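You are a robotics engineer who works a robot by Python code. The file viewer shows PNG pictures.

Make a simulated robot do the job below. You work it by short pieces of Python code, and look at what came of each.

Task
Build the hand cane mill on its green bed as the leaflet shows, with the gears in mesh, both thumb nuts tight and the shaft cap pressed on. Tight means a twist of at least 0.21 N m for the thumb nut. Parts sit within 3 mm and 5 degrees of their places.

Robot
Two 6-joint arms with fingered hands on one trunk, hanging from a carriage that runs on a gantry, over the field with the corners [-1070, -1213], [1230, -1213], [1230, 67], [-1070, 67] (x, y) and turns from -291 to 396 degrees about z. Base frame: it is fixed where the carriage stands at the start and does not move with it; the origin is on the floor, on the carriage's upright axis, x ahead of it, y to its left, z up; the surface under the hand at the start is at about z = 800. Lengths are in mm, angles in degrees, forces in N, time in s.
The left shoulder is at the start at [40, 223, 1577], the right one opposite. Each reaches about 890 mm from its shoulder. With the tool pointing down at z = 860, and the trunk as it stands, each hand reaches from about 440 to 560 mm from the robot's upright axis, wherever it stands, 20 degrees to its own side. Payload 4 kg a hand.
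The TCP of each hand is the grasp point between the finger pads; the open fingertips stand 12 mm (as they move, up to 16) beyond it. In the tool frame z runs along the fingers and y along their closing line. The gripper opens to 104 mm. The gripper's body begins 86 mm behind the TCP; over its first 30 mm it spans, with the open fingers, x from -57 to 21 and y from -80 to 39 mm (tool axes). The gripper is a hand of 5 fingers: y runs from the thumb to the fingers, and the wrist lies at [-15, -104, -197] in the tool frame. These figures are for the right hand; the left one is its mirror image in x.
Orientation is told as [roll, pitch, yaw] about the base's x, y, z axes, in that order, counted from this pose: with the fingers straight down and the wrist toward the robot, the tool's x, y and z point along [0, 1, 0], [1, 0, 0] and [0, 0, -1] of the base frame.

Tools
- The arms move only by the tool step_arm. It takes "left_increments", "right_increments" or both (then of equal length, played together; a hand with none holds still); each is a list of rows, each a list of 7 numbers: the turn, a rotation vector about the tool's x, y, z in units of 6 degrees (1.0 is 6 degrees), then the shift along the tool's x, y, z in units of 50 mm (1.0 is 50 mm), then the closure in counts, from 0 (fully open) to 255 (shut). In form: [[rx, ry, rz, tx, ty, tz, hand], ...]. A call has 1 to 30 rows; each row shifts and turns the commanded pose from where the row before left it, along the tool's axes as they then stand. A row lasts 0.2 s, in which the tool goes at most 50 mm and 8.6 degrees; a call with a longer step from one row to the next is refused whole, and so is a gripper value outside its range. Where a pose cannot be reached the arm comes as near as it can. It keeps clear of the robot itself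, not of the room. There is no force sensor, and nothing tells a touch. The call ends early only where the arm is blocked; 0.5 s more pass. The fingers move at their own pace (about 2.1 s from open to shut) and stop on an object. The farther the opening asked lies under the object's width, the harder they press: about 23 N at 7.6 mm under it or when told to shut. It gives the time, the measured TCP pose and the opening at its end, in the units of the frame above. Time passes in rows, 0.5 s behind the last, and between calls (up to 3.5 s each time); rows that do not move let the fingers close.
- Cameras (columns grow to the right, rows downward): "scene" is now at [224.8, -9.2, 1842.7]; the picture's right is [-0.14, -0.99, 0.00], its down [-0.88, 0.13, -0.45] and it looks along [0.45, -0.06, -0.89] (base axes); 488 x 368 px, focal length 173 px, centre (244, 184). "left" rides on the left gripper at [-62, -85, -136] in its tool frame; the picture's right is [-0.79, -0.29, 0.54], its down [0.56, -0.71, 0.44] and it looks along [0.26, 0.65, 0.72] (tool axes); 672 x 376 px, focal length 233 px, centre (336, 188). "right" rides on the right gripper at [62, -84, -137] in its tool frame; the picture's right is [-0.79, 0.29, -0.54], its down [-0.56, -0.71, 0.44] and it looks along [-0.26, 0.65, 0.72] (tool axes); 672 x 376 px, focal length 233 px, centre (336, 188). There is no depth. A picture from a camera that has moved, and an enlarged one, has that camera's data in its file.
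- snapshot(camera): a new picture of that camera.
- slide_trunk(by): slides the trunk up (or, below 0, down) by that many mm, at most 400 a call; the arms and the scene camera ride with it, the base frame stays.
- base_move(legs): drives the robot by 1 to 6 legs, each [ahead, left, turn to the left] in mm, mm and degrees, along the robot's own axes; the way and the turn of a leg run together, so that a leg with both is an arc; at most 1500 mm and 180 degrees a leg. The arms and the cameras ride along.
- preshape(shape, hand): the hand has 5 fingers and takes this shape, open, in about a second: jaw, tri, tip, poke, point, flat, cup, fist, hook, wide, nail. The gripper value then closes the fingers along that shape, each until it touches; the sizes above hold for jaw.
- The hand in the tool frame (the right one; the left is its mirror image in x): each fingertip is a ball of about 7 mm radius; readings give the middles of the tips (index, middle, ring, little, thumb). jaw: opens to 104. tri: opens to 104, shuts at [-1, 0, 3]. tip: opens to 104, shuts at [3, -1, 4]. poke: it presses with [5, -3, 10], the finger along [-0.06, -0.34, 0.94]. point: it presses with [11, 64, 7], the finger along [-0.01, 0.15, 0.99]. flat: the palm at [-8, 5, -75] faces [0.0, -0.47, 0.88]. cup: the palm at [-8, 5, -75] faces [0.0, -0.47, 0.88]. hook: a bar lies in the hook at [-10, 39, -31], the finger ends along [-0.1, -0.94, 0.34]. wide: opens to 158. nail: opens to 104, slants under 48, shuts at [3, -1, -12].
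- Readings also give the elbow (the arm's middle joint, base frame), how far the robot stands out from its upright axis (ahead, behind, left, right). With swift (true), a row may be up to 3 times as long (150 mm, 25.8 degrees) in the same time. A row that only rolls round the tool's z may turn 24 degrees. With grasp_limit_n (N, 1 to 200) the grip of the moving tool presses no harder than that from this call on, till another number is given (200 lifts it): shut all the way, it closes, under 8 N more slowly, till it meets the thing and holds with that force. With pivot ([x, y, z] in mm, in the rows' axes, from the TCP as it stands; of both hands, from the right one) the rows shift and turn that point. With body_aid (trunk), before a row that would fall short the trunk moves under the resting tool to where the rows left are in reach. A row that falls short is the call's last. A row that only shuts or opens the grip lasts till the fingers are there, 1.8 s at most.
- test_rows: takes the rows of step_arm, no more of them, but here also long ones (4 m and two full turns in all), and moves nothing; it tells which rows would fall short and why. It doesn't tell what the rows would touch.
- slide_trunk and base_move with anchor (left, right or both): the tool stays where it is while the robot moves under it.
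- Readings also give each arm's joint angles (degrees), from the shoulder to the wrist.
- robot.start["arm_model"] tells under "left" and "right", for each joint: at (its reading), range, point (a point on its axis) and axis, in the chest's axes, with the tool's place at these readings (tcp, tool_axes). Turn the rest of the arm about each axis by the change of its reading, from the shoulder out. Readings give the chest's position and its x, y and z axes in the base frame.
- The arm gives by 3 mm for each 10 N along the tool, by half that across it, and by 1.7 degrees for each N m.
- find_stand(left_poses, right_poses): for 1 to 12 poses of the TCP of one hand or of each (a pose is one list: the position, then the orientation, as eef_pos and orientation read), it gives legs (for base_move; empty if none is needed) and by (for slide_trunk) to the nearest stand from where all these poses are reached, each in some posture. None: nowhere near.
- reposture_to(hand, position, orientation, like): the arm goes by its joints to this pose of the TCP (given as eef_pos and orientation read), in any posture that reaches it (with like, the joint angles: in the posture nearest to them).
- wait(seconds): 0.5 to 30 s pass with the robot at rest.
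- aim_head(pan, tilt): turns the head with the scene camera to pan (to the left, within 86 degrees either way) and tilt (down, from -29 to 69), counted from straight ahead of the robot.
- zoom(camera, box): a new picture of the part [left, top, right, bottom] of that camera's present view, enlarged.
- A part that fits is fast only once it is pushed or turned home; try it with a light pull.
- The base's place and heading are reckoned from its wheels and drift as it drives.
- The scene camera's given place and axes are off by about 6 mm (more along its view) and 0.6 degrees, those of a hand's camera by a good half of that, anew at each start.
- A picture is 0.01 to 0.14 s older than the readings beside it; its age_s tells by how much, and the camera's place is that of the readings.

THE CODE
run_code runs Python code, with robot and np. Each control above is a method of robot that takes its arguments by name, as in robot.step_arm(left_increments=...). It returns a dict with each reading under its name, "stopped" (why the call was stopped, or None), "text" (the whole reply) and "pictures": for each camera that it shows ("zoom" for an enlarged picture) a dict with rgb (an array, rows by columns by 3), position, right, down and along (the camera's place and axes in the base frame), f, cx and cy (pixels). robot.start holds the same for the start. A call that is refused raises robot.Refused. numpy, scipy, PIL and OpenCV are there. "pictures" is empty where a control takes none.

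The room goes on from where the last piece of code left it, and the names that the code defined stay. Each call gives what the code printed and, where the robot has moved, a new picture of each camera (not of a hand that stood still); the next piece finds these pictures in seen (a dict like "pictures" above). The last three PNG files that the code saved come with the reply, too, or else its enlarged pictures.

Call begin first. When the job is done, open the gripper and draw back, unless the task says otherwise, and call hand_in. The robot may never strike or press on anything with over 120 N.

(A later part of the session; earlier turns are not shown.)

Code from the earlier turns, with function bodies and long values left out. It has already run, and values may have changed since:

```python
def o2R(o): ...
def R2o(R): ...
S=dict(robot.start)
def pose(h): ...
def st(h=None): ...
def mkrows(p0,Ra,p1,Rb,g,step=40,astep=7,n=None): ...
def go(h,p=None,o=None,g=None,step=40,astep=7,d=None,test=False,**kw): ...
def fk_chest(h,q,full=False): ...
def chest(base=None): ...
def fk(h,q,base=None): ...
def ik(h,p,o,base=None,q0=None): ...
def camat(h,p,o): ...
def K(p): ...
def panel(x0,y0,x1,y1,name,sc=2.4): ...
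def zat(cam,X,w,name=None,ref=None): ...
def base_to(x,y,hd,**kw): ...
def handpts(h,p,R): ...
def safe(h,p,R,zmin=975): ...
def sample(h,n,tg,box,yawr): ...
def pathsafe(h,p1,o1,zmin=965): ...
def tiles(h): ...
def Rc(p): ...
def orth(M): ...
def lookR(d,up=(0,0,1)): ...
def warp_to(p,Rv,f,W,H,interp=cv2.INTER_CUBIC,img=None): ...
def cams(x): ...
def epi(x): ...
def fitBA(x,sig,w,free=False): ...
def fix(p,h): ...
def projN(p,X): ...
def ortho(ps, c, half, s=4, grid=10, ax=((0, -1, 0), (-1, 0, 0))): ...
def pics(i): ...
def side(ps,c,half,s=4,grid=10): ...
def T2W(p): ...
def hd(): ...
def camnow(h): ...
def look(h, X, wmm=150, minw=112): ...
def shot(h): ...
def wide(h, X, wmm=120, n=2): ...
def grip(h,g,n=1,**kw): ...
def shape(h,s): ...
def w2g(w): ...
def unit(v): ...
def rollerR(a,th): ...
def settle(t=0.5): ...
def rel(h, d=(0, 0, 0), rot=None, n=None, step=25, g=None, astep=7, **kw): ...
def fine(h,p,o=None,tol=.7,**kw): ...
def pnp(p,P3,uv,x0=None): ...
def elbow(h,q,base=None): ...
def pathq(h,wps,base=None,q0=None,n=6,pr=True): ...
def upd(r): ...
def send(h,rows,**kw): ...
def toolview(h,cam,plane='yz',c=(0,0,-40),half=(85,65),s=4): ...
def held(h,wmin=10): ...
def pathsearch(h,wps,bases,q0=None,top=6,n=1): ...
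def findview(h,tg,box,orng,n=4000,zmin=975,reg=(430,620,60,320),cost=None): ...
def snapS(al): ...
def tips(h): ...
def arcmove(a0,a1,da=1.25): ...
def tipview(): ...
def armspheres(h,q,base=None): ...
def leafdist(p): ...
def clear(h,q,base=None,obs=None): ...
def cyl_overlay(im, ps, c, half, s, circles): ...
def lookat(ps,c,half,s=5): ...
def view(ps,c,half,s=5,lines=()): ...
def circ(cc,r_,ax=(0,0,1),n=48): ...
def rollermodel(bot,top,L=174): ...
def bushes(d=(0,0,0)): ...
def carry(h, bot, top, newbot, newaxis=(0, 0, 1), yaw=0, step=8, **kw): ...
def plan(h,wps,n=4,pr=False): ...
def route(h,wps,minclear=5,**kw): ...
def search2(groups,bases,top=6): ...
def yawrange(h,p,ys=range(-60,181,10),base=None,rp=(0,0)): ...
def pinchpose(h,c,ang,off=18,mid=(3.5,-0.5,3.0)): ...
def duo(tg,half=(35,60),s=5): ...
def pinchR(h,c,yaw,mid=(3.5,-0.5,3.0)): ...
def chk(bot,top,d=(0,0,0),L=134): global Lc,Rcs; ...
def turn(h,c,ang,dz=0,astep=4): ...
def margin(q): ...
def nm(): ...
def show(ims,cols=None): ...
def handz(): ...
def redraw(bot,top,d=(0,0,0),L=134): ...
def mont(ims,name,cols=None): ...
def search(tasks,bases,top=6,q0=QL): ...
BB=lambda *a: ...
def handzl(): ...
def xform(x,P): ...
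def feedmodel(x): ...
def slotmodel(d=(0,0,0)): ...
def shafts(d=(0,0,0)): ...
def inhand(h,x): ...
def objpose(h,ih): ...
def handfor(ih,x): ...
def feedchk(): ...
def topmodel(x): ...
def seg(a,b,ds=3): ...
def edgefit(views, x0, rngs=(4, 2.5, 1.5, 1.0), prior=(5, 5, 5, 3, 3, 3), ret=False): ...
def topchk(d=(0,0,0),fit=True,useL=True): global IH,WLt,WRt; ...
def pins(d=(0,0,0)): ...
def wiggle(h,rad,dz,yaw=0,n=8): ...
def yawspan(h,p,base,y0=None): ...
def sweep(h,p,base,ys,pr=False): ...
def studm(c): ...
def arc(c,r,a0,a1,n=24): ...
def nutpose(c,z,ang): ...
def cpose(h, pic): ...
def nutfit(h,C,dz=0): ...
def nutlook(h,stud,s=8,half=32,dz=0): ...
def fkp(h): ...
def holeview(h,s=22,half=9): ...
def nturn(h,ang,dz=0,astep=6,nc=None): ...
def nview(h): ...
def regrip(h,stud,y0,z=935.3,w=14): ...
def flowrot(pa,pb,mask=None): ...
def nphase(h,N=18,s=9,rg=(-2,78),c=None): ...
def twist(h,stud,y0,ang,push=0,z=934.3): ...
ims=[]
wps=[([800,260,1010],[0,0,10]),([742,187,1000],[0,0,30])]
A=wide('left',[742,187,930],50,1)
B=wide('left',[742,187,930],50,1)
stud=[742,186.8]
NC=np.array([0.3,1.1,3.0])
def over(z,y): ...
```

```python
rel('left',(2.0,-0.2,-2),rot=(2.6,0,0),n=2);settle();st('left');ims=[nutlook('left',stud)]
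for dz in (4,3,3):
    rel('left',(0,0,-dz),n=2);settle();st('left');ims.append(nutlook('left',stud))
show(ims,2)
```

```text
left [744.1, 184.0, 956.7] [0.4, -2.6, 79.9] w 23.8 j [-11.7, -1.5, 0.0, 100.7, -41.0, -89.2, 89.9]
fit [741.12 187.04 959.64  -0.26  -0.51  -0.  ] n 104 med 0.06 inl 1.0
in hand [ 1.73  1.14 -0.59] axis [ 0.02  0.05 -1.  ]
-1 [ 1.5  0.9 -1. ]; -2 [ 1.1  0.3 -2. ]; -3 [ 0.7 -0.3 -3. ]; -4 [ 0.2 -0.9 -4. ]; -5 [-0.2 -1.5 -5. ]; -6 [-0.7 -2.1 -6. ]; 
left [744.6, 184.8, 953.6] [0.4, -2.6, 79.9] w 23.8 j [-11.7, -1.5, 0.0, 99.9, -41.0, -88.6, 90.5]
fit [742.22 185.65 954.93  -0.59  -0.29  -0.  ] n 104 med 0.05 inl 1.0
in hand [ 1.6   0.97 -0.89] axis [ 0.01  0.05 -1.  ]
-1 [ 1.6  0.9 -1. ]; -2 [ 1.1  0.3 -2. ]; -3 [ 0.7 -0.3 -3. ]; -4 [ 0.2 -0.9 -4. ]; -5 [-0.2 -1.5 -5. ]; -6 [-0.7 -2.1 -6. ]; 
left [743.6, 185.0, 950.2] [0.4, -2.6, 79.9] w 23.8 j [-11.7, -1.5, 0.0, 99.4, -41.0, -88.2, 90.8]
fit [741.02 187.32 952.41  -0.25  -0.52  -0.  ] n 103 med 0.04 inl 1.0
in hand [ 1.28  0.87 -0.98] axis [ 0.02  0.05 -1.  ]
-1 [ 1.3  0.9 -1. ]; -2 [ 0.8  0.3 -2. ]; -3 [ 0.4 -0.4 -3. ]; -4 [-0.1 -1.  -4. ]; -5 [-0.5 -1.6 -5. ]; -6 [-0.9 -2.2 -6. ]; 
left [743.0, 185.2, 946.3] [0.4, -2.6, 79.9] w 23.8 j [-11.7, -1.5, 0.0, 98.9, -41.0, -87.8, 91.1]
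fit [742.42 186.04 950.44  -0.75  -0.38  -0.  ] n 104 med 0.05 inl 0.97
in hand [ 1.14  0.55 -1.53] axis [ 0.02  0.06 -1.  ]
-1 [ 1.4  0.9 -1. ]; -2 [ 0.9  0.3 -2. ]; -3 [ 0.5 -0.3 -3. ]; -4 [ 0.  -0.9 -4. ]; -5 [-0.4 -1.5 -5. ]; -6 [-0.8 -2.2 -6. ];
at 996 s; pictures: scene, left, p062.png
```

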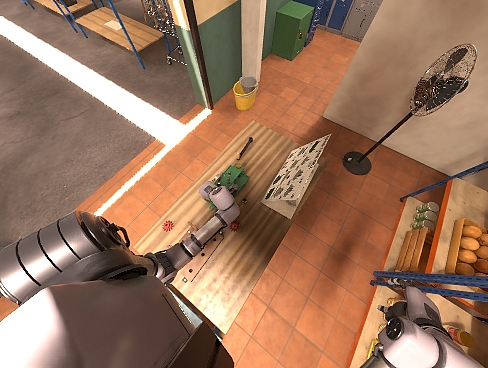

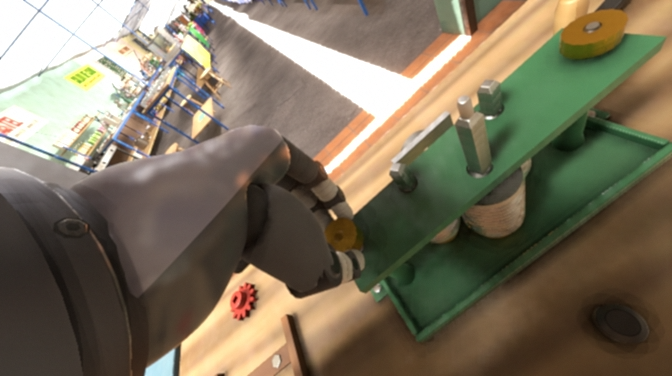

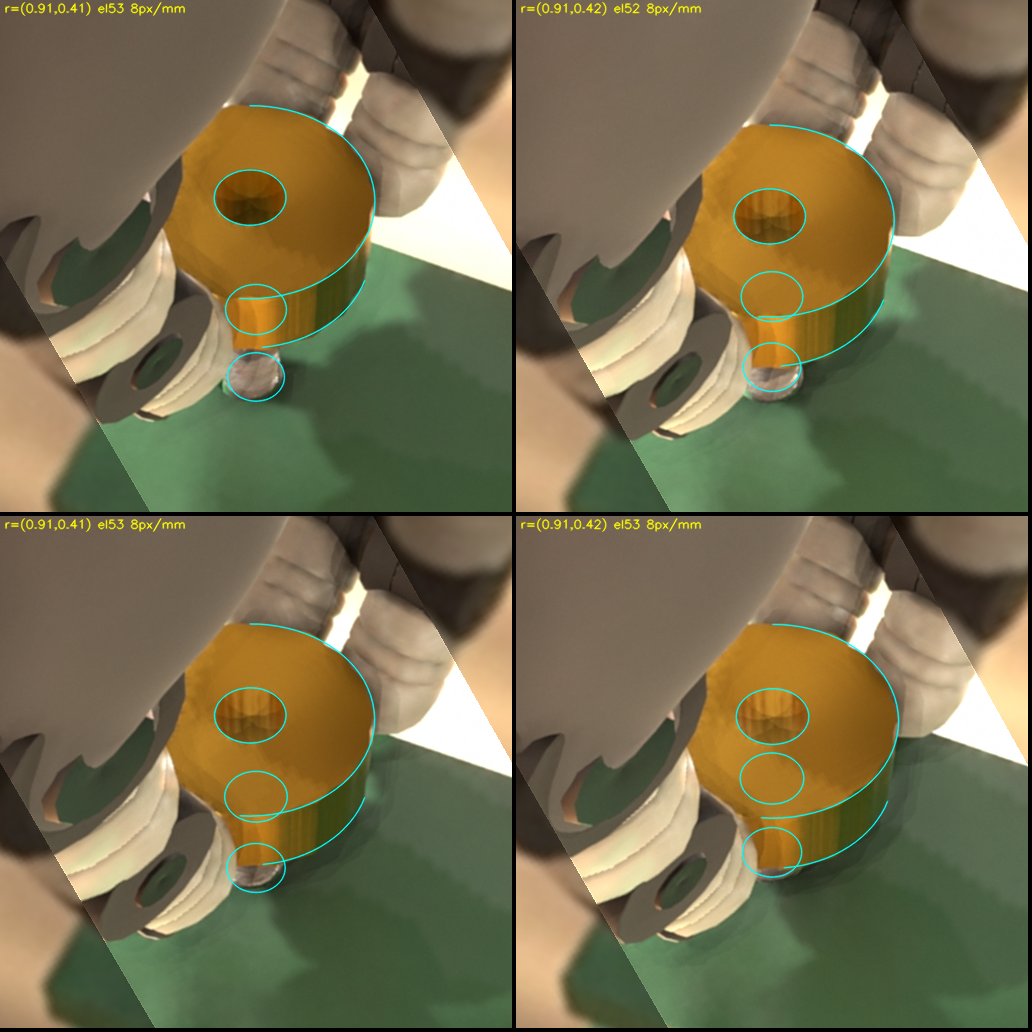

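```python
ims=[]
for dz in (4,3,2,2):
    rel('left',(0,0,-dz),n=2);settle();st('left');ims.append(holeview('left',18,10))
show(ims,4)
```

```text
left [744.1, 185.1, 944.1] [0.4, -2.6, 79.9] w 23.8 j [-11.7, -1.5, 0.0, 98.1, -41.0, -87.2, 91.6]
left [743.3, 185.7, 940.6] [0.4, -2.6, 79.9] w 23.7 j [-11.8, -1.5, 0.0, 97.7, -41.0, -86.9, 92.0]
left [743.2, 185.9, 938.5] [0.4, -2.6, 79.9] w 24.5 j [-11.8, -1.4, 0.0, 97.4, -41.0, -86.6, 92.2]
left [744.3, 184.9, 936.7] [0.4, -2.6, 79.9] w 24.0 j [-11.7, -1.4, 0.0, 97.0, -41.0, -86.4, 92.4]
at 1001 s; pictures: scene, left, p063.png
```

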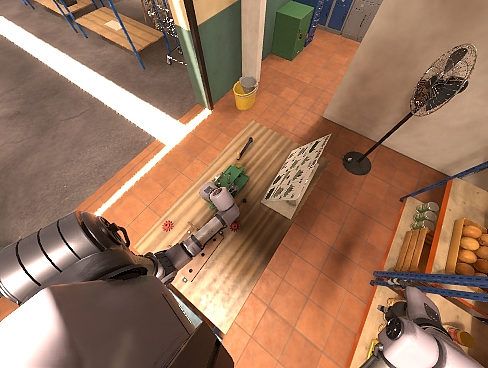

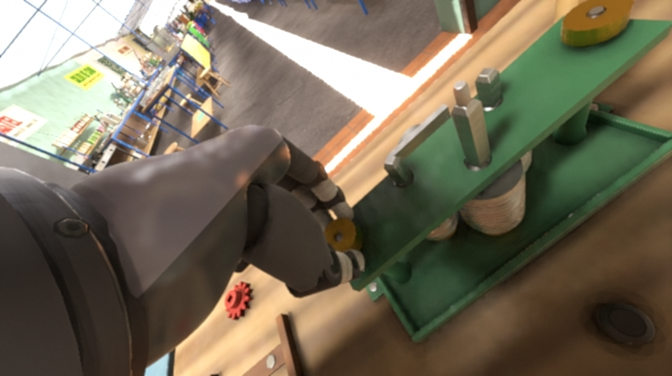

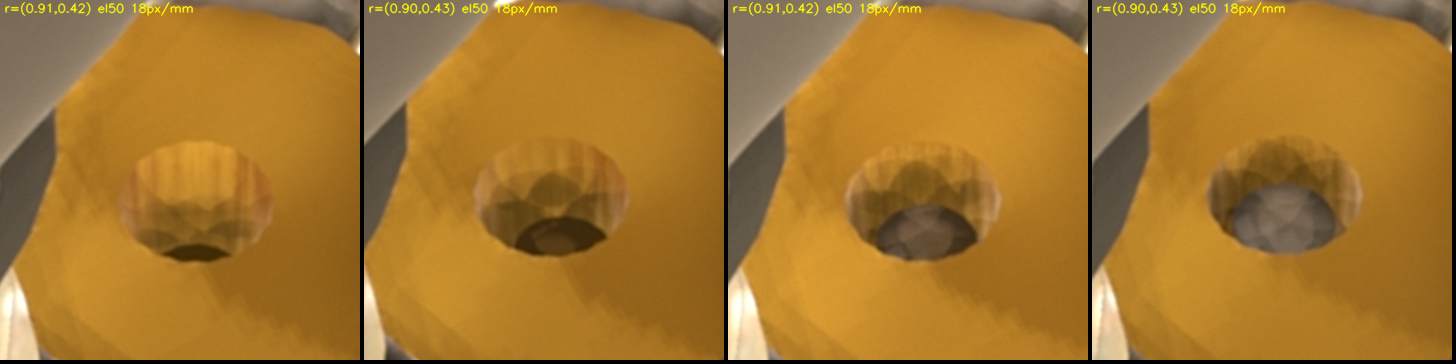

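```python
NC=np.array([1.2,1.0,3.0])
rel('left',(0,0,-1),n=1)
ims=[]
for a in (-65,-65,-65):
    nturn('left',a,-0.2);ims.append(nphase('left'))
regrip('left',stud,80,z=935.8,w=20)
for a in (-65,-65,-65):
    nturn('left',a,-0.2);ims.append(nphase('left'))
show(ims,3)
```

```text
left [742.4, 183.4, 935.8] [0.5, -2.1, 15.0] w 23.9 j [-28.7, 13.1, 0.0, 110.3, -13.4, -48.8, 40.4]
  tips [-7.5, 19.0, 4.7] [10.1, 19.5, 3.6] [-0.5, -18.9, 2.9] w 23.9
  knurl amp 0.089 world 18.1 in hand 3.0 yaw 15.1 c [741.8 186.3 939.6]
left [741.0, 186.9, 935.2] [0.4, -2.4, -49.7] w 23.6 j [-28.6, 41.6, 0.0, 109.7, 60.9, -42.9, -39.6]
  tips [-7.5, 19.0, 4.7] [10.5, 18.5, 3.8] [-0.2, -20.0, 2.8] w 23.6
  knurl amp 0.048 world 12.9 in hand 2.7 yaw -49.8 c [740.9 187.  938.5]
left [740.8, 188.5, 935.6] [0.5, -2.1, -114.5] w 23.5 j [-3.2, 34.8, 0.0, 91.0, 72.9, -96.7, -102.7]
  tips [-7.3, 19.0, 4.4] [10.5, 18.5, 3.8] [0.5, -18.8, 2.4] w 23.5
  knurl amp 0.061 world 9.9 in hand 4.4 yaw -114.5 c [741.2 186.  939.2]
left [744.7, 185.4, 936.5] [0.0, 0.3, 80.2] w 23.2 j [-11.8, 0.0, 0.0, 98.1, -36.7, -87.2, 92.1]
  tips [-6.5, 16.8, 3.3] [9.9, 19.1, 5.0] [0.5, -19.8, 3.3] w 23.2
left [742.7, 184.1, 935.2] [0.1, 0.3, 14.9] w 24.3 j [-27.7, 14.3, 0.0, 110.7, -9.6, -51.7, 38.8]
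  tips [-6.5, 16.8, 3.3] [10.5, 17.9, 3.2] [-0.5, -20.0, 2.4] w 24.3
  knurl amp 0.052 world 12.3 in hand 17.5 yaw 14.8 c [741.7 186.7 938.2]
left [740.8, 184.4, 935.4] [0.2, -0.1, -50.2] w 24.4 j [-27.3, 40.6, 0.0, 109.8, 58.5, -46.6, -38.4]
  tips [-6.7, 16.6, 2.9] [10.1, 18.3, 4.0] [-0.3, -18.9, 1.3] w 24.4
  knurl amp 0.062 world 7.2 in hand 17.4 yaw -50.2 c [741.5 185.6 939. ]
left [741.5, 187.9, 935.2] [-0.3, 0.0, -115.2] w 24.4 j [-3.2, 33.7, 0.0, 92.3, 69.6, -97.7, -101.9]
  tips [-7.0, 17.9, 3.3] [9.1, 19.8, 4.0] [-0.3, -18.9, 1.3] w 24.4
  knurl amp 0.048 world 1.1 in hand 16.4 yaw -115.3 c [741.2 186.6 938.1]
at 1035 s; pictures: scene, left, p064.png
```

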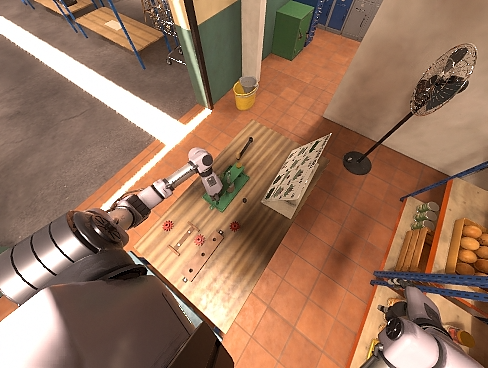

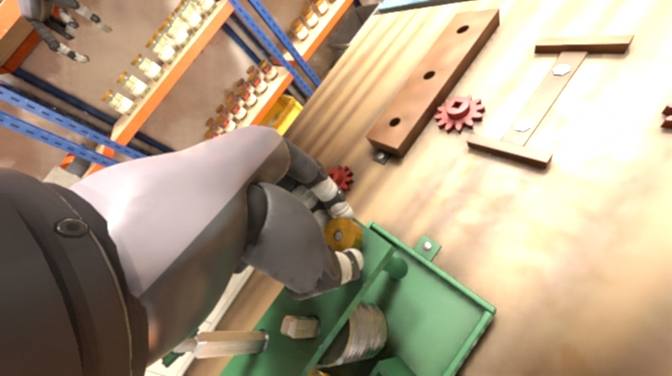

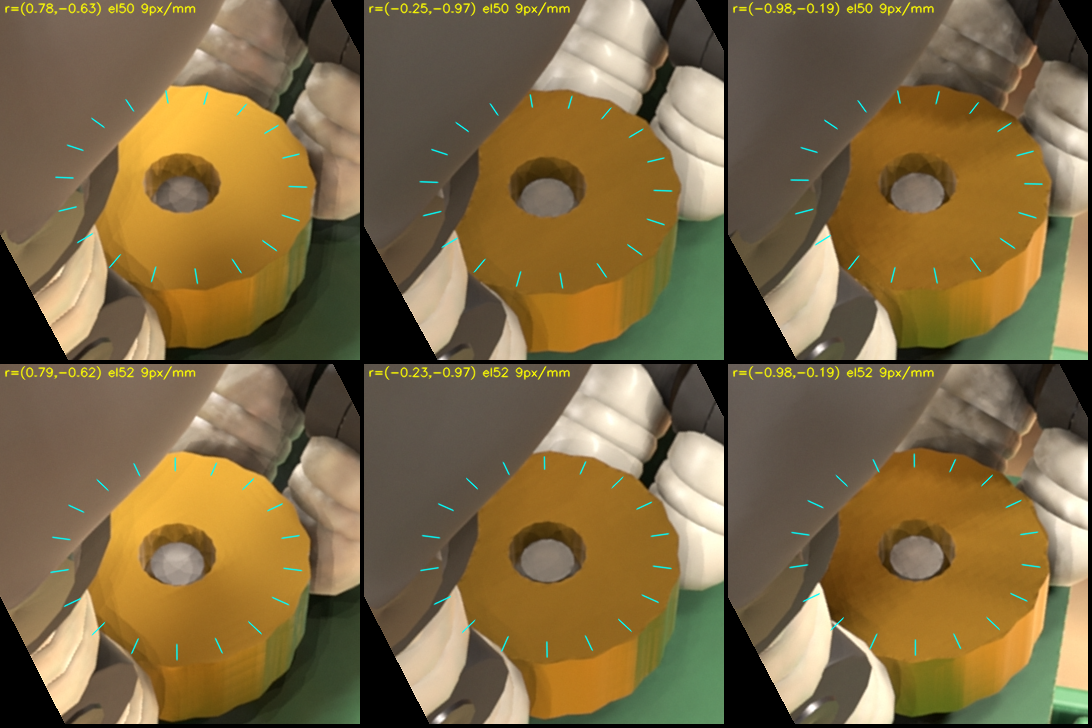

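```python
stud=[741.7,186.5];NC=np.array([0.8,1.0,3.0]);ims=[]
for z in (935.4,935.0,934.6):
    regrip('left',stud,80,z=z,w=16);ims.append(nphase('left'))
    nturn('left',-190,-0.5);ims.append(nphase('left'))
show(ims,3)
```

```text
left [742.7, 186.8, 933.9] [0.0, -0.3, 79.8] w 20.5 j [-12.2, -0.4, 0.0, 97.9, -37.9, -86.3, 92.3]
  tips [-7.3, 17.7, 3.5] [10.5, 17.2, 4.0] [-0.3, -18.2, 3.1] w 20.5
  knurl amp 0.099 world 19.8 in hand 0.0 yaw 79.8 c [740.9 187.2 937. ]
left [742.2, 187.8, 933.8] [0.3, -0.4, -110.2] w 20.7 j [-5.2, 35.4, 0.0, 93.1, 72.2, -92.9, -98.6]
  tips [-7.7, 19.4, 4.0] [10.5, 17.2, 4.0] [0.0, -18.9, 3.3] w 20.7
  knurl amp 0.102 world 11.7 in hand 1.9 yaw -110.2 c [739.5 186.3 936.5]
left [744.3, 184.9, 934.7] [0.0, 0.2, 79.8] w 24.0 j [-12.1, -0.2, 0.0, 98.2, -37.1, -86.7, 92.0]
  tips [-7.2, 18.5, 3.7] [10.0, 18.0, 4.3] [-1.1, -18.6, 1.5] w 24.0
  knurl amp 0.035 world 12.9 in hand 13.1 yaw 79.9 c [741.2 187.5 937.2]
left [740.3, 187.8, 934.6] [0.0, 0.4, -110.0] w 21.9 j [-5.4, 35.1, 0.0, 93.9, 71.3, -93.0, -97.6]
  tips [-6.7, 18.1, 2.9] [10.0, 18.0, 4.3] [-1.0, -18.1, 2.7] w 21.9
  knurl amp 0.027 world 0.4 in hand 10.3 yaw -110.0 c [740.3 187.6 938.5]
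left [743.9, 185.6, 933.7] [-0.4, -0.1, 79.9] w 20.7 j [-12.3, -0.3, 0.0, 98.0, -37.5, -86.1, 92.5]
  tips [-7.2, 18.2, 4.3] [9.4, 18.5, 4.0] [0.0, -18.0, 3.0] w 20.7
  knurl amp 0.088 world 19.6 in hand 19.8 yaw 79.8 c [742.2 186.1 937. ]
left [740.9, 187.8, 934.8] [-0.8, -0.3, -110.1] w 20.2 j [-4.6, 34.8, 0.0, 92.8, 71.5, -94.0, -97.8]
  tips [-7.2, 18.2, 4.3] [9.9, 18.5, 3.9] [0.5, -18.9, 3.5] w 20.2
  knurl amp 0.096 world 12.5 in hand 2.6 yaw -110.1 c [740.6 186.6 937. ]
at 1099 s; pictures: scene, left, p065.png
```

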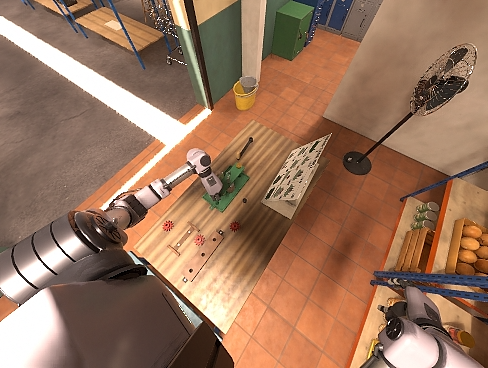

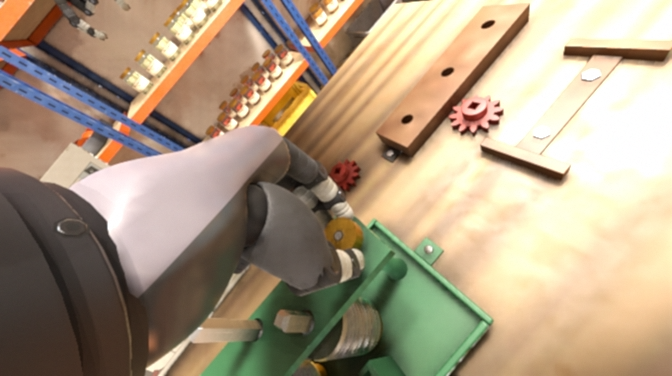

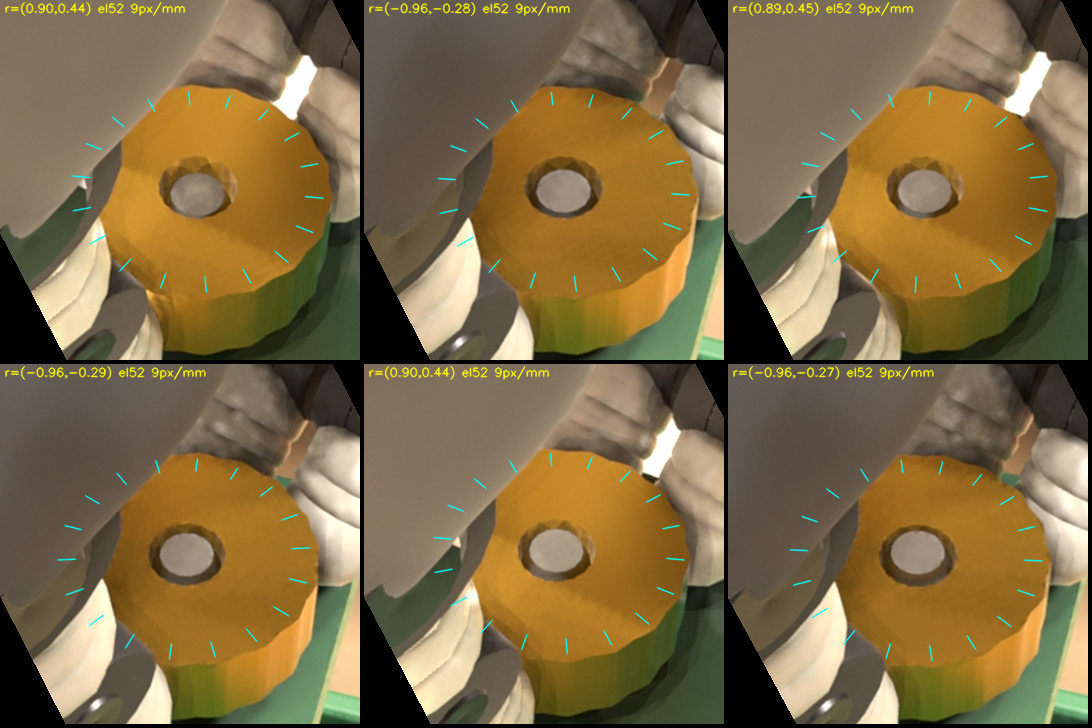

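```python
NC=np.array([0.0,1.0,3.0]);ims=[]
regrip('left',stud,80,z=934.2,w=0);ims.append(nphase('left'));y=S['left_orientation'][2]
for k in range(6):
    nturn('left',-30,-0.05,astep=4);y-=30;print('   lag',round(S['left_orientation'][2]-y,1));im=nphase('left')
    if k%2: ims.append(im)
show(ims,4)
```

```text
left [741.2, 185.0, 933.4] [-0.2, 0.1, 79.9] w 21.9 j [-12.4, -0.4, 0.0, 98.2, -37.4, -86.2, 92.3]
  tips [-6.9, 20.3, 4.2] [9.6, 17.3, 3.8] [-0.2, -17.4, 2.6] w 21.9
  knurl amp 0.054 world 15.1 in hand 15.2 yaw 79.9 c [741.7 185.7 937.8]
left [741.0, 184.6, 934.1] [0.1, 0.1, 50.2] w 20.4 j [-20.7, 3.4, 0.0, 105.0, -31.2, -68.4, 69.4]
  tips [-7.8, 19.5, 4.5] [9.6, 17.3, 3.8] [-0.2, -17.4, 2.6] w 20.4
   lag 0.3
  knurl amp 0.063 world 7.8 in hand 17.6 yaw 50.2 c [742.2 186.2 936.2]
left [740.9, 185.1, 933.5] [-0.1, -0.1, 20.0] w 20.5 j [-27.4, 12.4, 0.0, 109.8, -13.8, -52.6, 44.2]
  tips [-7.8, 19.5, 4.5] [9.4, 17.0, 4.2] [-0.3, -17.6, 2.6] w 20.5
   lag 0.1
  knurl amp 0.048 world 15.0 in hand 15.1 yaw 20.0 c [740.7 186.9 936.4]
left [739.4, 186.8, 934.6] [0.0, 0.2, -9.8] w 20.5 j [-30.7, 24.9, 0.0, 112.2, 13.5, -43.5, 13.4]
  tips [-7.8, 19.5, 4.5] [9.4, 17.0, 4.2] [-1.2, -16.7, 3.0] w 20.5
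   lag 0.3
  knurl amp 0.056 world 9.1 in hand 18.8 yaw -9.8 c [740.5 187.1 935.8]
left [741.5, 187.6, 932.4] [0.0, -0.2, -39.8] w 20.5 j [-29.4, 37.8, 0.0, 110.8, 48.4, -42.8, -25.2]
  tips [-7.8, 19.5, 4.5] [9.4, 17.0, 4.2] [-0.1, -16.5, 2.0] w 20.5
   lag 0.3
  knurl amp 0.056 world 17.8 in hand 17.8 yaw -39.9 c [739.4 187.3 936.5]
left [743.0, 187.8, 932.5] [-0.2, 0.0, -69.9] w 20.2 j [-20.6, 42.2, 0.0, 104.2, 72.4, -59.1, -62.3]
  tips [-7.8, 19.5, 4.5] [9.4, 17.0, 4.2] [-0.4, -18.5, 3.5] w 20.2
   lag 0.2
  knurl amp 0.059 world 9.1 in hand 18.9 yaw -69.8 c [739.9 185.8 936.7]
left [743.4, 188.0, 932.7] [0.1, -0.3, -99.5] w 20.1 j [-9.0, 37.9, 0.0, 95.8, 74.9, -84.0, -89.8]
  tips [-7.8, 19.5, 4.5] [9.4, 17.0, 4.2] [0.3, -18.1, 3.2] w 20.1
   lag 0.6
  knurl amp 0.079 world 19.4 in hand 18.9 yaw -99.5 c [741.7 186.1 937.4]
at 1128 s; pictures: scene, left, p066.png
```

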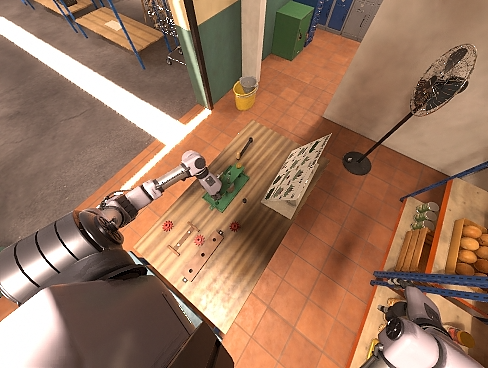

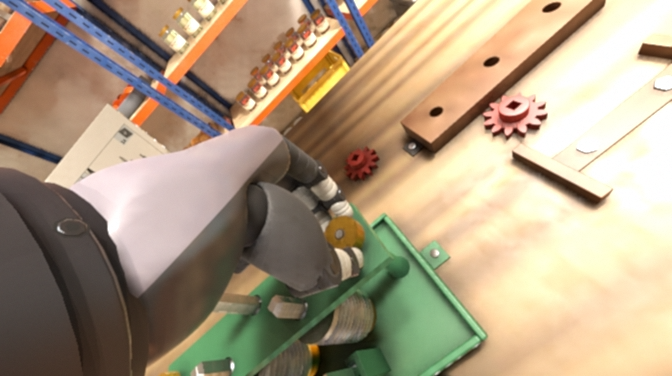

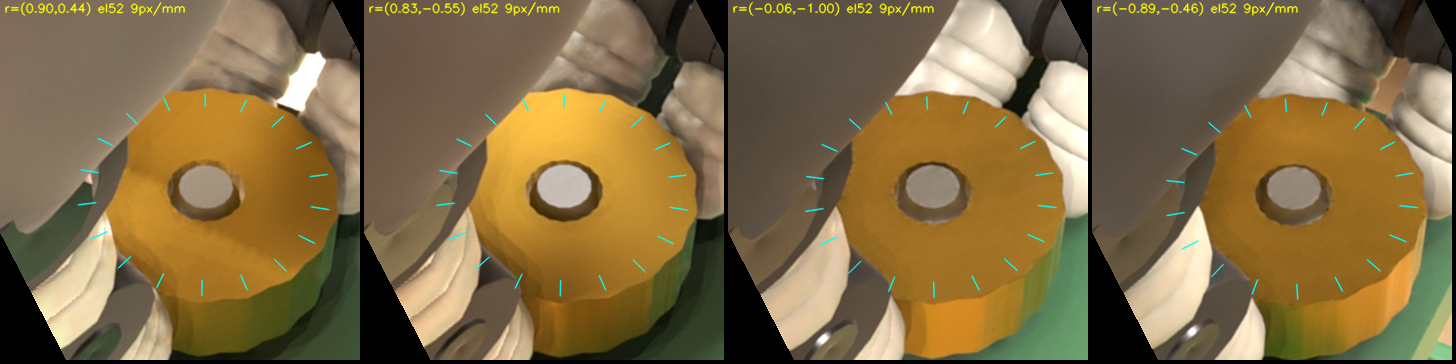

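```python
ims=[]
regrip('left',stud,80,z=934.0,w=0);ims.append(nphase('left'));y=S['left_orientation'][2]
for k in range(11):
    nturn('left',-15,-0.03,astep=3);y-=15;print('   lag',round(S['left_orientation'][2]-y,1));im=nphase('left');ims.append(im)
    t=S['left_fingertips'];p,R=pose('left');off=R.T@(np.r_[stud,p[2]]-p)
    if t[0][1]<13.5 or t[4][0]<-5 or abs(off[0])>6: break
grip('left',w2g(46),3);settle();st('left');print('asked',y)
show(ims[-8:],4)
```

```text
left [740.9, 183.7, 935.4] [0.2, 0.1, 79.9] w 22.5 j [-12.3, -0.3, 0.0, 98.4, -37.2, -86.8, 92.0]
  tips [-6.3, 20.2, 2.5] [9.6, 18.2, 4.1] [-0.1, -17.5, 3.2] w 22.5
  knurl amp 0.076 world 19.3 in hand 19.4 yaw 79.9 c [741.3 186.2 939.4]
left [741.0, 186.6, 934.3] [0.5, 0.1, 65.3] w 21.3 j [-16.6, 0.9, 0.0, 101.9, -35.8, -77.8, 80.7]
  tips [-6.4, 19.8, 4.1] [10.6, 17.2, 2.6] [-1.6, -17.3, 2.6] w 21.3
   lag 0.4
  knurl amp 0.102 world 8.7 in hand 3.5 yaw 65.2 c [741.9 184.8 938.3]
left [740.8, 187.2, 934.2] [0.6, 0.1, 50.5] w 21.4 j [-20.6, 3.4, 0.0, 105.2, -31.3, -69.0, 69.2]
  tips [-6.4, 19.8, 4.1] [10.6, 17.2, 2.6] [-1.6, -17.3, 2.6] w 21.4
   lag 0.6
  knurl amp 0.065 world 14.4 in hand 4.1 yaw 50.3 c [741.  187.1 938.7]
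left [739.6, 185.8, 934.0] [0.7, 0.1, 35.5] w 21.5 j [-24.4, 7.1, 0.0, 108.0, -24.5, -60.8, 57.2]
  tips [-6.4, 19.8, 4.1] [10.6, 17.2, 2.6] [-1.6, -17.3, 2.6] w 21.5
   lag 0.6
  knurl amp 0.077 world 1.6 in hand 6.1 yaw 35.4 c [740.2 185.7 938.4]
left [737.8, 190.9, 934.8] [0.8, -0.1, 20.2] w 20.3 j [-27.7, 12.5, 0.0, 110.1, -14.6, -53.2, 44.4]
  tips [-6.4, 19.8, 4.1] [10.3, 15.0, 3.2] [3.5, -14.4, 1.9] w 20.3
   lag 0.3
  knurl amp 0.096 world 15.0 in hand 14.8 yaw 20.2 c [736.6 197.7 937.7]
left [737.2, 193.2, 933.6] [1.0, -0.1, 5.2] w 19.9 j [-30.1, 18.7, 0.0, 111.5, -2.5, -47.1, 30.3]
  tips [-7.1, 22.1, 3.4] [9.9, 13.1, 3.5] [-1.8, -15.4, 2.6] w 19.9
   lag 0.3
  knurl amp 0.093 world 14.2 in hand 9.0 yaw 5.2 c [739.5 198.4 939.2]
left [739.3, 188.6, 935.0] [0.4, -0.3, 5.0] w 47.2 j [-30.0, 18.4, 0.0, 111.7, -2.1, -47.1, 29.8]
asked 4.900000000000006
at 1153 s; pictures: scene, left, p067.png
```

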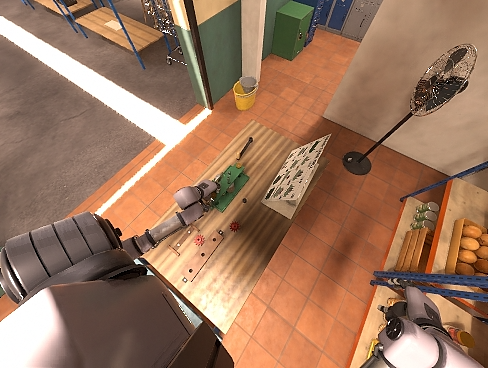

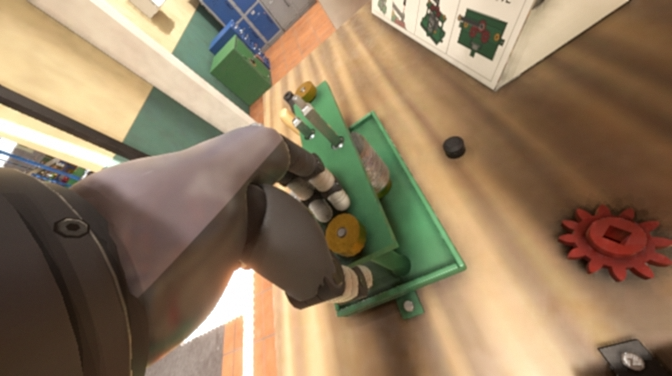

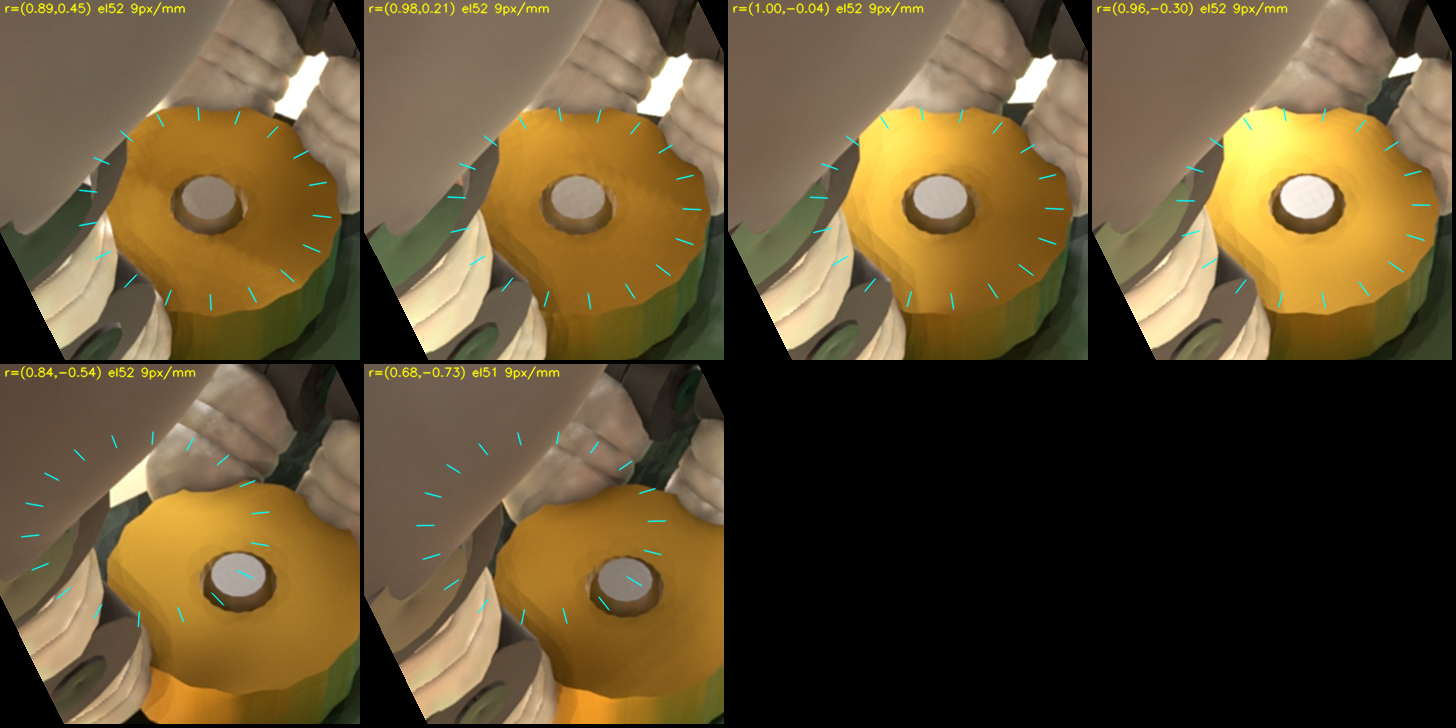

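```python
NC=np.array([1.5,1.0,3.0]);ims=[]
for k,(a,pu) in enumerate([(-18,1),(-24,2),(-30,3)]): ims.append(twist('left',stud,-55,a,push=pu,z=933.3))
R=o2R([0,0,-55]);go('left',np.r_[stud,933.3]-R@np.r_[NC[:2],0],R);settle();ims.append(nphase('left',rg=(-40,160),c=np.r_[stud,936.3]))
show(ims,4)
```

```text
knurl amp 0.089 world 15.9 in hand 11.0 yaw -55.1 c [740.9 185.2 935.6]
left [741.2, 188.3, 933.0] [0.2, -0.2, -72.4] w 19.1 j [-19.8, 42.2, 0.0, 103.2, 73.7, -60.6, -65.5]
  tips [-7.4, 18.2, 4.7] [10.0, 17.0, 4.3] [-3.3, -17.8, 2.1] w 19.1
  yaw start -55.1 loaded -72.4 free -72.7 asked -73.1
  knurl amp 0.095 world 15.5 in hand 10.4 yaw -54.9 c [741.4 184.5 935.9]
left [742.0, 188.7, 933.0] [0.4, -0.2, -78.4] w 20.3 j [-17.6, 41.7, 0.0, 101.7, 75.2, -65.4, -71.5]
  tips [-7.0, 18.9, 3.9] [10.0, 16.9, 3.1] [-0.3, -17.5, 2.2] w 20.3
  yaw start -54.7 loaded -78.4 free -79.1 asked -78.7
  knurl amp 0.085 world 14.4 in hand 9.3 yaw -54.9 c [740.6 186.1 935.7]
left [747.5, 188.7, 932.8] [0.1, 0.2, -84.8] w 18.2 j [-14.0, 40.4, 0.0, 99.4, 75.2, -71.9, -76.9]
  tips [-7.3, 20.4, 4.4] [10.3, 13.2, 2.7] [3.2, -15.0, 2.0] w 18.2
  yaw start -54.7 loaded -84.8 free -84.8 asked -84.7
  knurl amp 0.086 world 13.6 in hand 8.8 yaw -55.2 c [740.6 186.  935.7]
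at 1189 s; pictures: scene, left, p068.png
```

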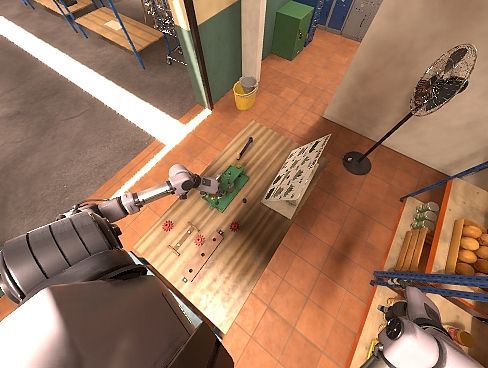

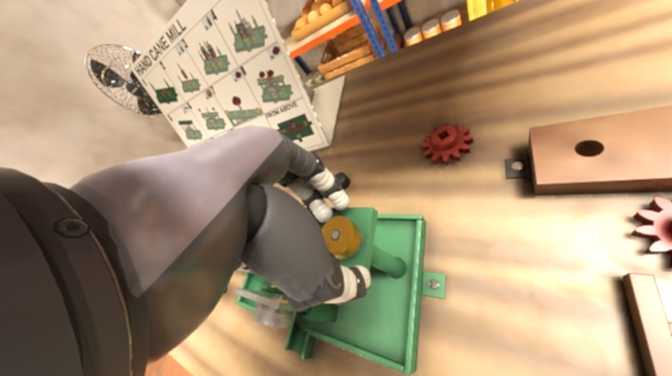

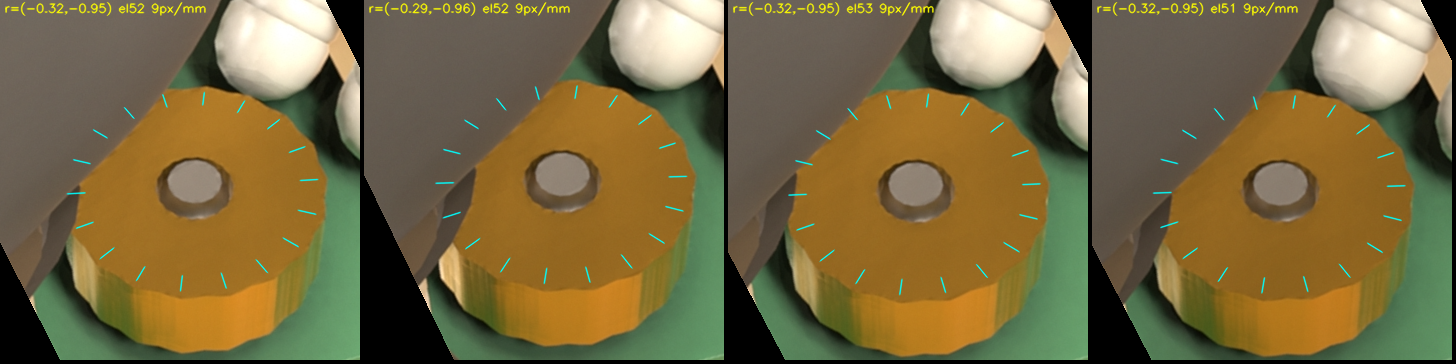

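```python
stud=[741.2,186.2];ims=[]
for k,(nx,a,pu,z) in enumerate([(3.0,-34,5,934.3),(2.5,-34,3,933.5),(3.5,-34,6,933.0)]):
    NC=np.array([nx,1.0,3.0]);ims.append(twist('left',stud,-55,a,push=pu,z=z))
R=o2R([0,0,-55]);go('left',np.r_[stud,933.3]-R@np.r_[NC[:2],0],R);settle();ims.append(nphase('left',rg=(-40,160),c=np.r_[stud,936.3]))
show(ims,4)
```

```text
knurl amp 0.083 world 13.9 in hand 9.1 yaw -55.1 c [740.8 186.4 935.6]
left [745.8, 187.5, 933.7] [-0.3, 0.0, -89.1] w 19.2 j [-12.2, 39.8, 0.0, 98.2, 75.7, -75.9, -80.6]
  tips [-7.4, 18.9, 5.2] [9.8, 14.1, 2.9] [1.7, -17.0, 2.1] w 19.2
  yaw start -55.2 loaded -89.1 free -89.1 asked -89.2
  knurl amp 0.087 world 13.8 in hand 8.7 yaw -55.0 c [742.  186.4 935.9]
left [729.5, 187.2, 931.5] [-0.8, -0.5, -89.1] w 15.7 j [-14.1, 40.3, 0.0, 99.3, 76.5, -74.8, -80.5]
  tips [-5.8, 7.0, 1.7] [10.3, 17.5, 3.5] [-6.5, -7.6, -0.4] w 15.7
  yaw start -54.8 loaded -89.1 free -89.0 asked -88.8
  knurl amp 0.086 world 13.4 in hand 8.5 yaw -55.1 c [741.2 186.3 935.8]
left [744.9, 188.5, 931.1] [0.0, -0.5, -88.8] w 19.5 j [-12.6, 39.8, 0.0, 97.7, 76.3, -75.0, -81.4]
  tips [-7.0, 19.3, 4.4] [10.6, 16.3, 3.2] [4.9, -16.5, 1.7] w 19.5
  yaw start -55.1 loaded -88.8 free -89.2 asked -89.1
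  knurl amp 0.092 world 7.2 in hand 2.0 yaw -54.8 c [740.6 186.1 935.8]
at 1230 s; pictures: scene, p069.png
```

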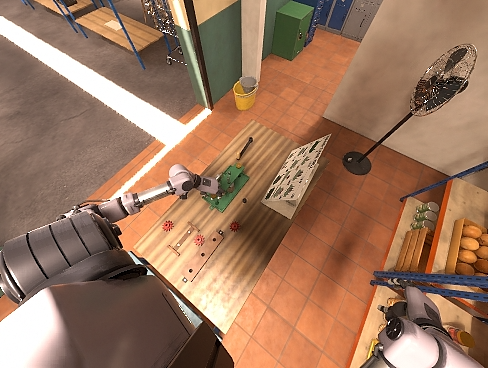

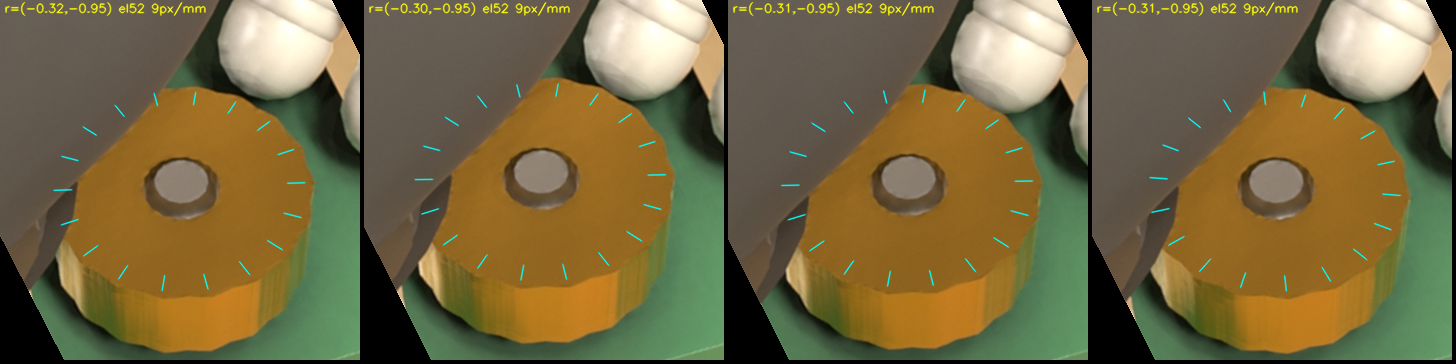

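```python
ims=[]
for k,(nx,a,pu,z) in enumerate([(3.5,-30,5.5,932.5),(3.5,-30,5,932.5)]):
    NC=np.array([nx,1.0,3.0]);ims.append(twist('left',stud,-55,a,push=pu,z=z))
R=o2R([0,0,-55]);go('left',np.r_[stud,933.3]-R@np.r_[NC[:2],0],R);settle();ims.append(nphase('left',rg=(-40,160),c=np.r_[stud,936.3]))
route('left',[([742,186,1005],[0,0,-55])])
show(ims,4)
```

```text
knurl amp 0.095 world 7.3 in hand 2.5 yaw -55.2 c [741.4 186.7 935.9]
left [737.2, 188.3, 931.4] [-0.5, -0.1, -83.9] w 20.8 j [-15.1, 40.8, 0.0, 99.8, 75.9, -70.9, -76.3]
  tips [-7.6, 17.0, 3.5] [9.6, 18.3, 5.0] [-2.9, -17.4, 1.5] w 20.8
  yaw start -55.2 loaded -83.9 free -84.9 asked -85.2
  knurl amp 0.084 world 15.0 in hand 9.9 yaw -55.0 c [741.1 186.  935.7]
left [737.2, 188.8, 931.3] [-0.3, -0.1, -84.3] w 21.1 j [-15.3, 40.9, 0.0, 100.1, 75.9, -70.8, -76.6]
  tips [-7.4, 16.0, 2.9] [9.8, 20.0, 3.7] [-3.2, -15.5, 2.3] w 21.1
  yaw start -55.0 loaded -84.3 free -85.1 asked -85.0
  knurl amp 0.09 world 14.2 in hand 9.3 yaw -55.1 c [740.7 185.  936. ]
at 1257 s; pictures: scene, left, p070.png
```

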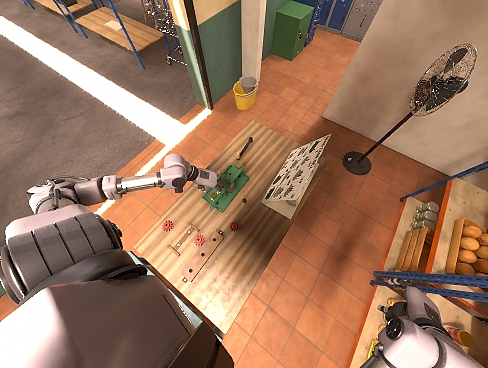

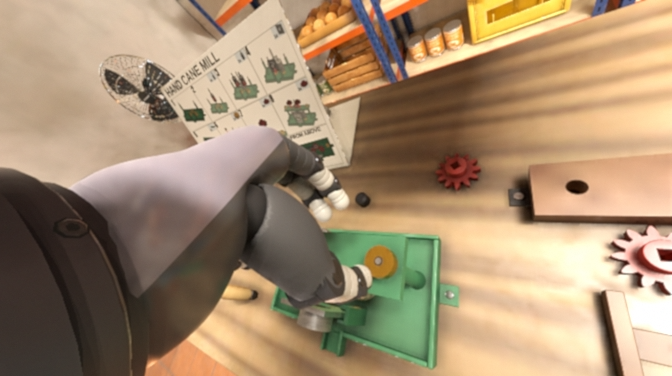

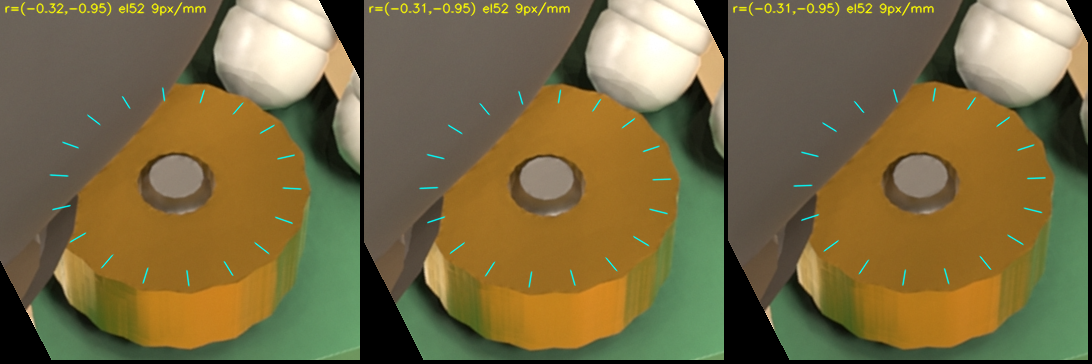

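```python
upd(robot.slide_trunk(by=40));st('left')
b=S['robot x, y, heading'];base_to(b[0]+216,b[1],b[2]);upd(robot.slide_trunk(by=-40));settle();st()
A=wide('left',[957.5,186.3,936],50,1)
show([ortho(A,[957.5,186.3,936.3],25,10,5)],1)
```

```text
left [742.7, 183.9, 1042.7] [-0.1, 0.3, -55.1] w 47.6 j [-33.4, 56.9, 0.0, 120.5, 63.3, -42.2, -28.5]
left [963.1, 182.8, 1004.0] [0.0, 0.4, -55.1] w 47.6 j [-33.4, 56.8, 0.0, 120.6, 63.1, -42.3, -28.4]
right [982.4, -533.0, 1133.3] [0.0, -0.1, -9.4] w 69.9 j [2.4, 18.8, 0.0, 126.0, 15.5, -89.8, 10.6]
base [587.6, -131.0, -9.9] chest [584.8, -130.8, 1487.9] t 1261.3
at 1261 s; pictures: scene, right, left, p071.png
```

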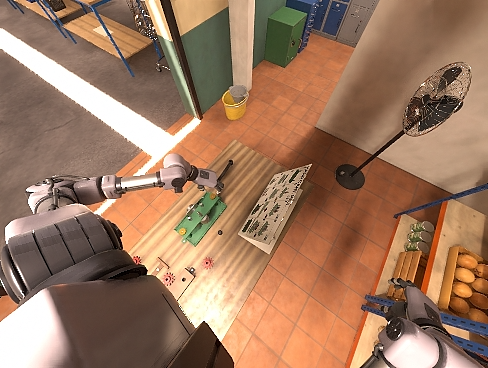

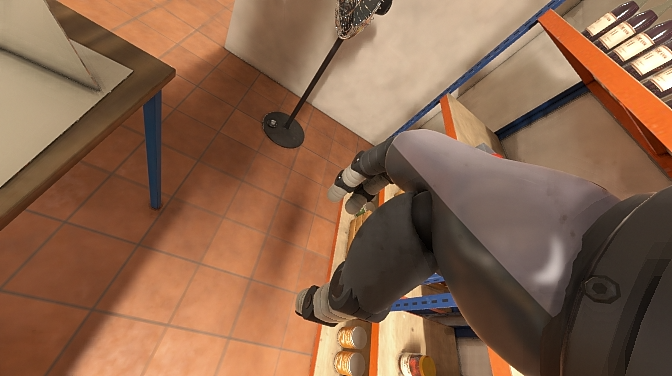

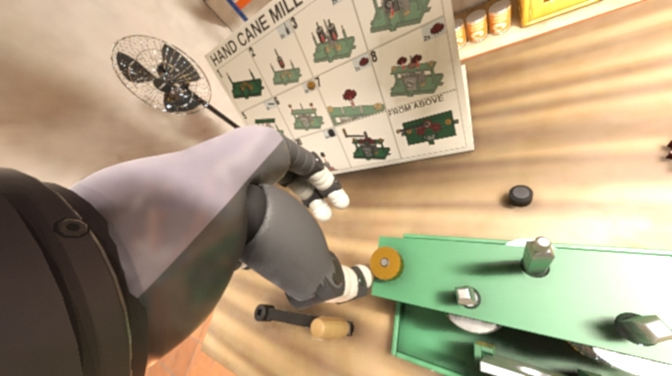

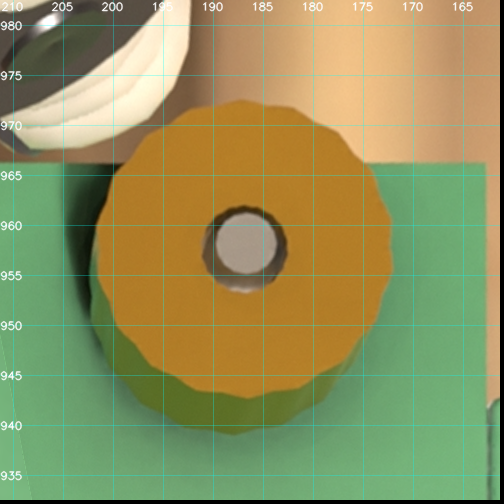

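```python
stud=[957.4,186.4];ims=[]
route('left',[([957,186,960],[0,0,-55])])
for k,(nx,a,pu,z) in enumerate([(3.5,-30,5.5,932.5),(3.5,-30,5.5,932.5)]):
    NC=np.array([nx,1.0,3.0]);ims.append(twist('left',stud,-55,a,push=pu,z=z))
R=o2R([0,0,-55]);go('left',np.r_[stud,933.3]-R@np.r_[NC[:2],0],R);settle();ims.append(nphase('left',rg=(-40,160),c=np.r_[stud,936.3]))
route('left',[([957,186,1005],[0,0,-55])])
show(ims,4)
```

```text
knurl amp 0.084 world 1.0 in hand 16.1 yaw -55.1 c [956.4 187.4 935.5]
left [952.7, 187.5, 932.7] [-0.4, -0.4, -84.6] w 21.4 j [-17.0, 42.1, 0.0, 101.4, 76.9, -69.9, -76.5]
  tips [-7.3, 16.2, 3.2] [10.2, 19.8, 3.8] [-1.8, -15.7, 2.2] w 21.4
  yaw start -55.0 loaded -84.6 free -85.1 asked -85.0
  knurl amp 0.089 world 1.3 in hand 16.4 yaw -55.0 c [957.1 186.3 935.9]
left [949.7, 185.4, 930.7] [-0.5, -0.1, -84.9] w 17.1 j [-17.0, 41.3, 0.0, 101.4, 76.1, -70.3, -76.6]
  tips [-5.7, 10.9, 2.6] [10.0, 18.1, 2.8] [-7.4, -6.4, 0.7] w 17.1
  yaw start -55.1 loaded -84.9 free -84.8 asked -85.1
  knurl amp 0.091 world 1.4 in hand 16.4 yaw -55.0 c [957.  186.4 935.8]
at 1291 s; pictures: scene, left, p072.png
```

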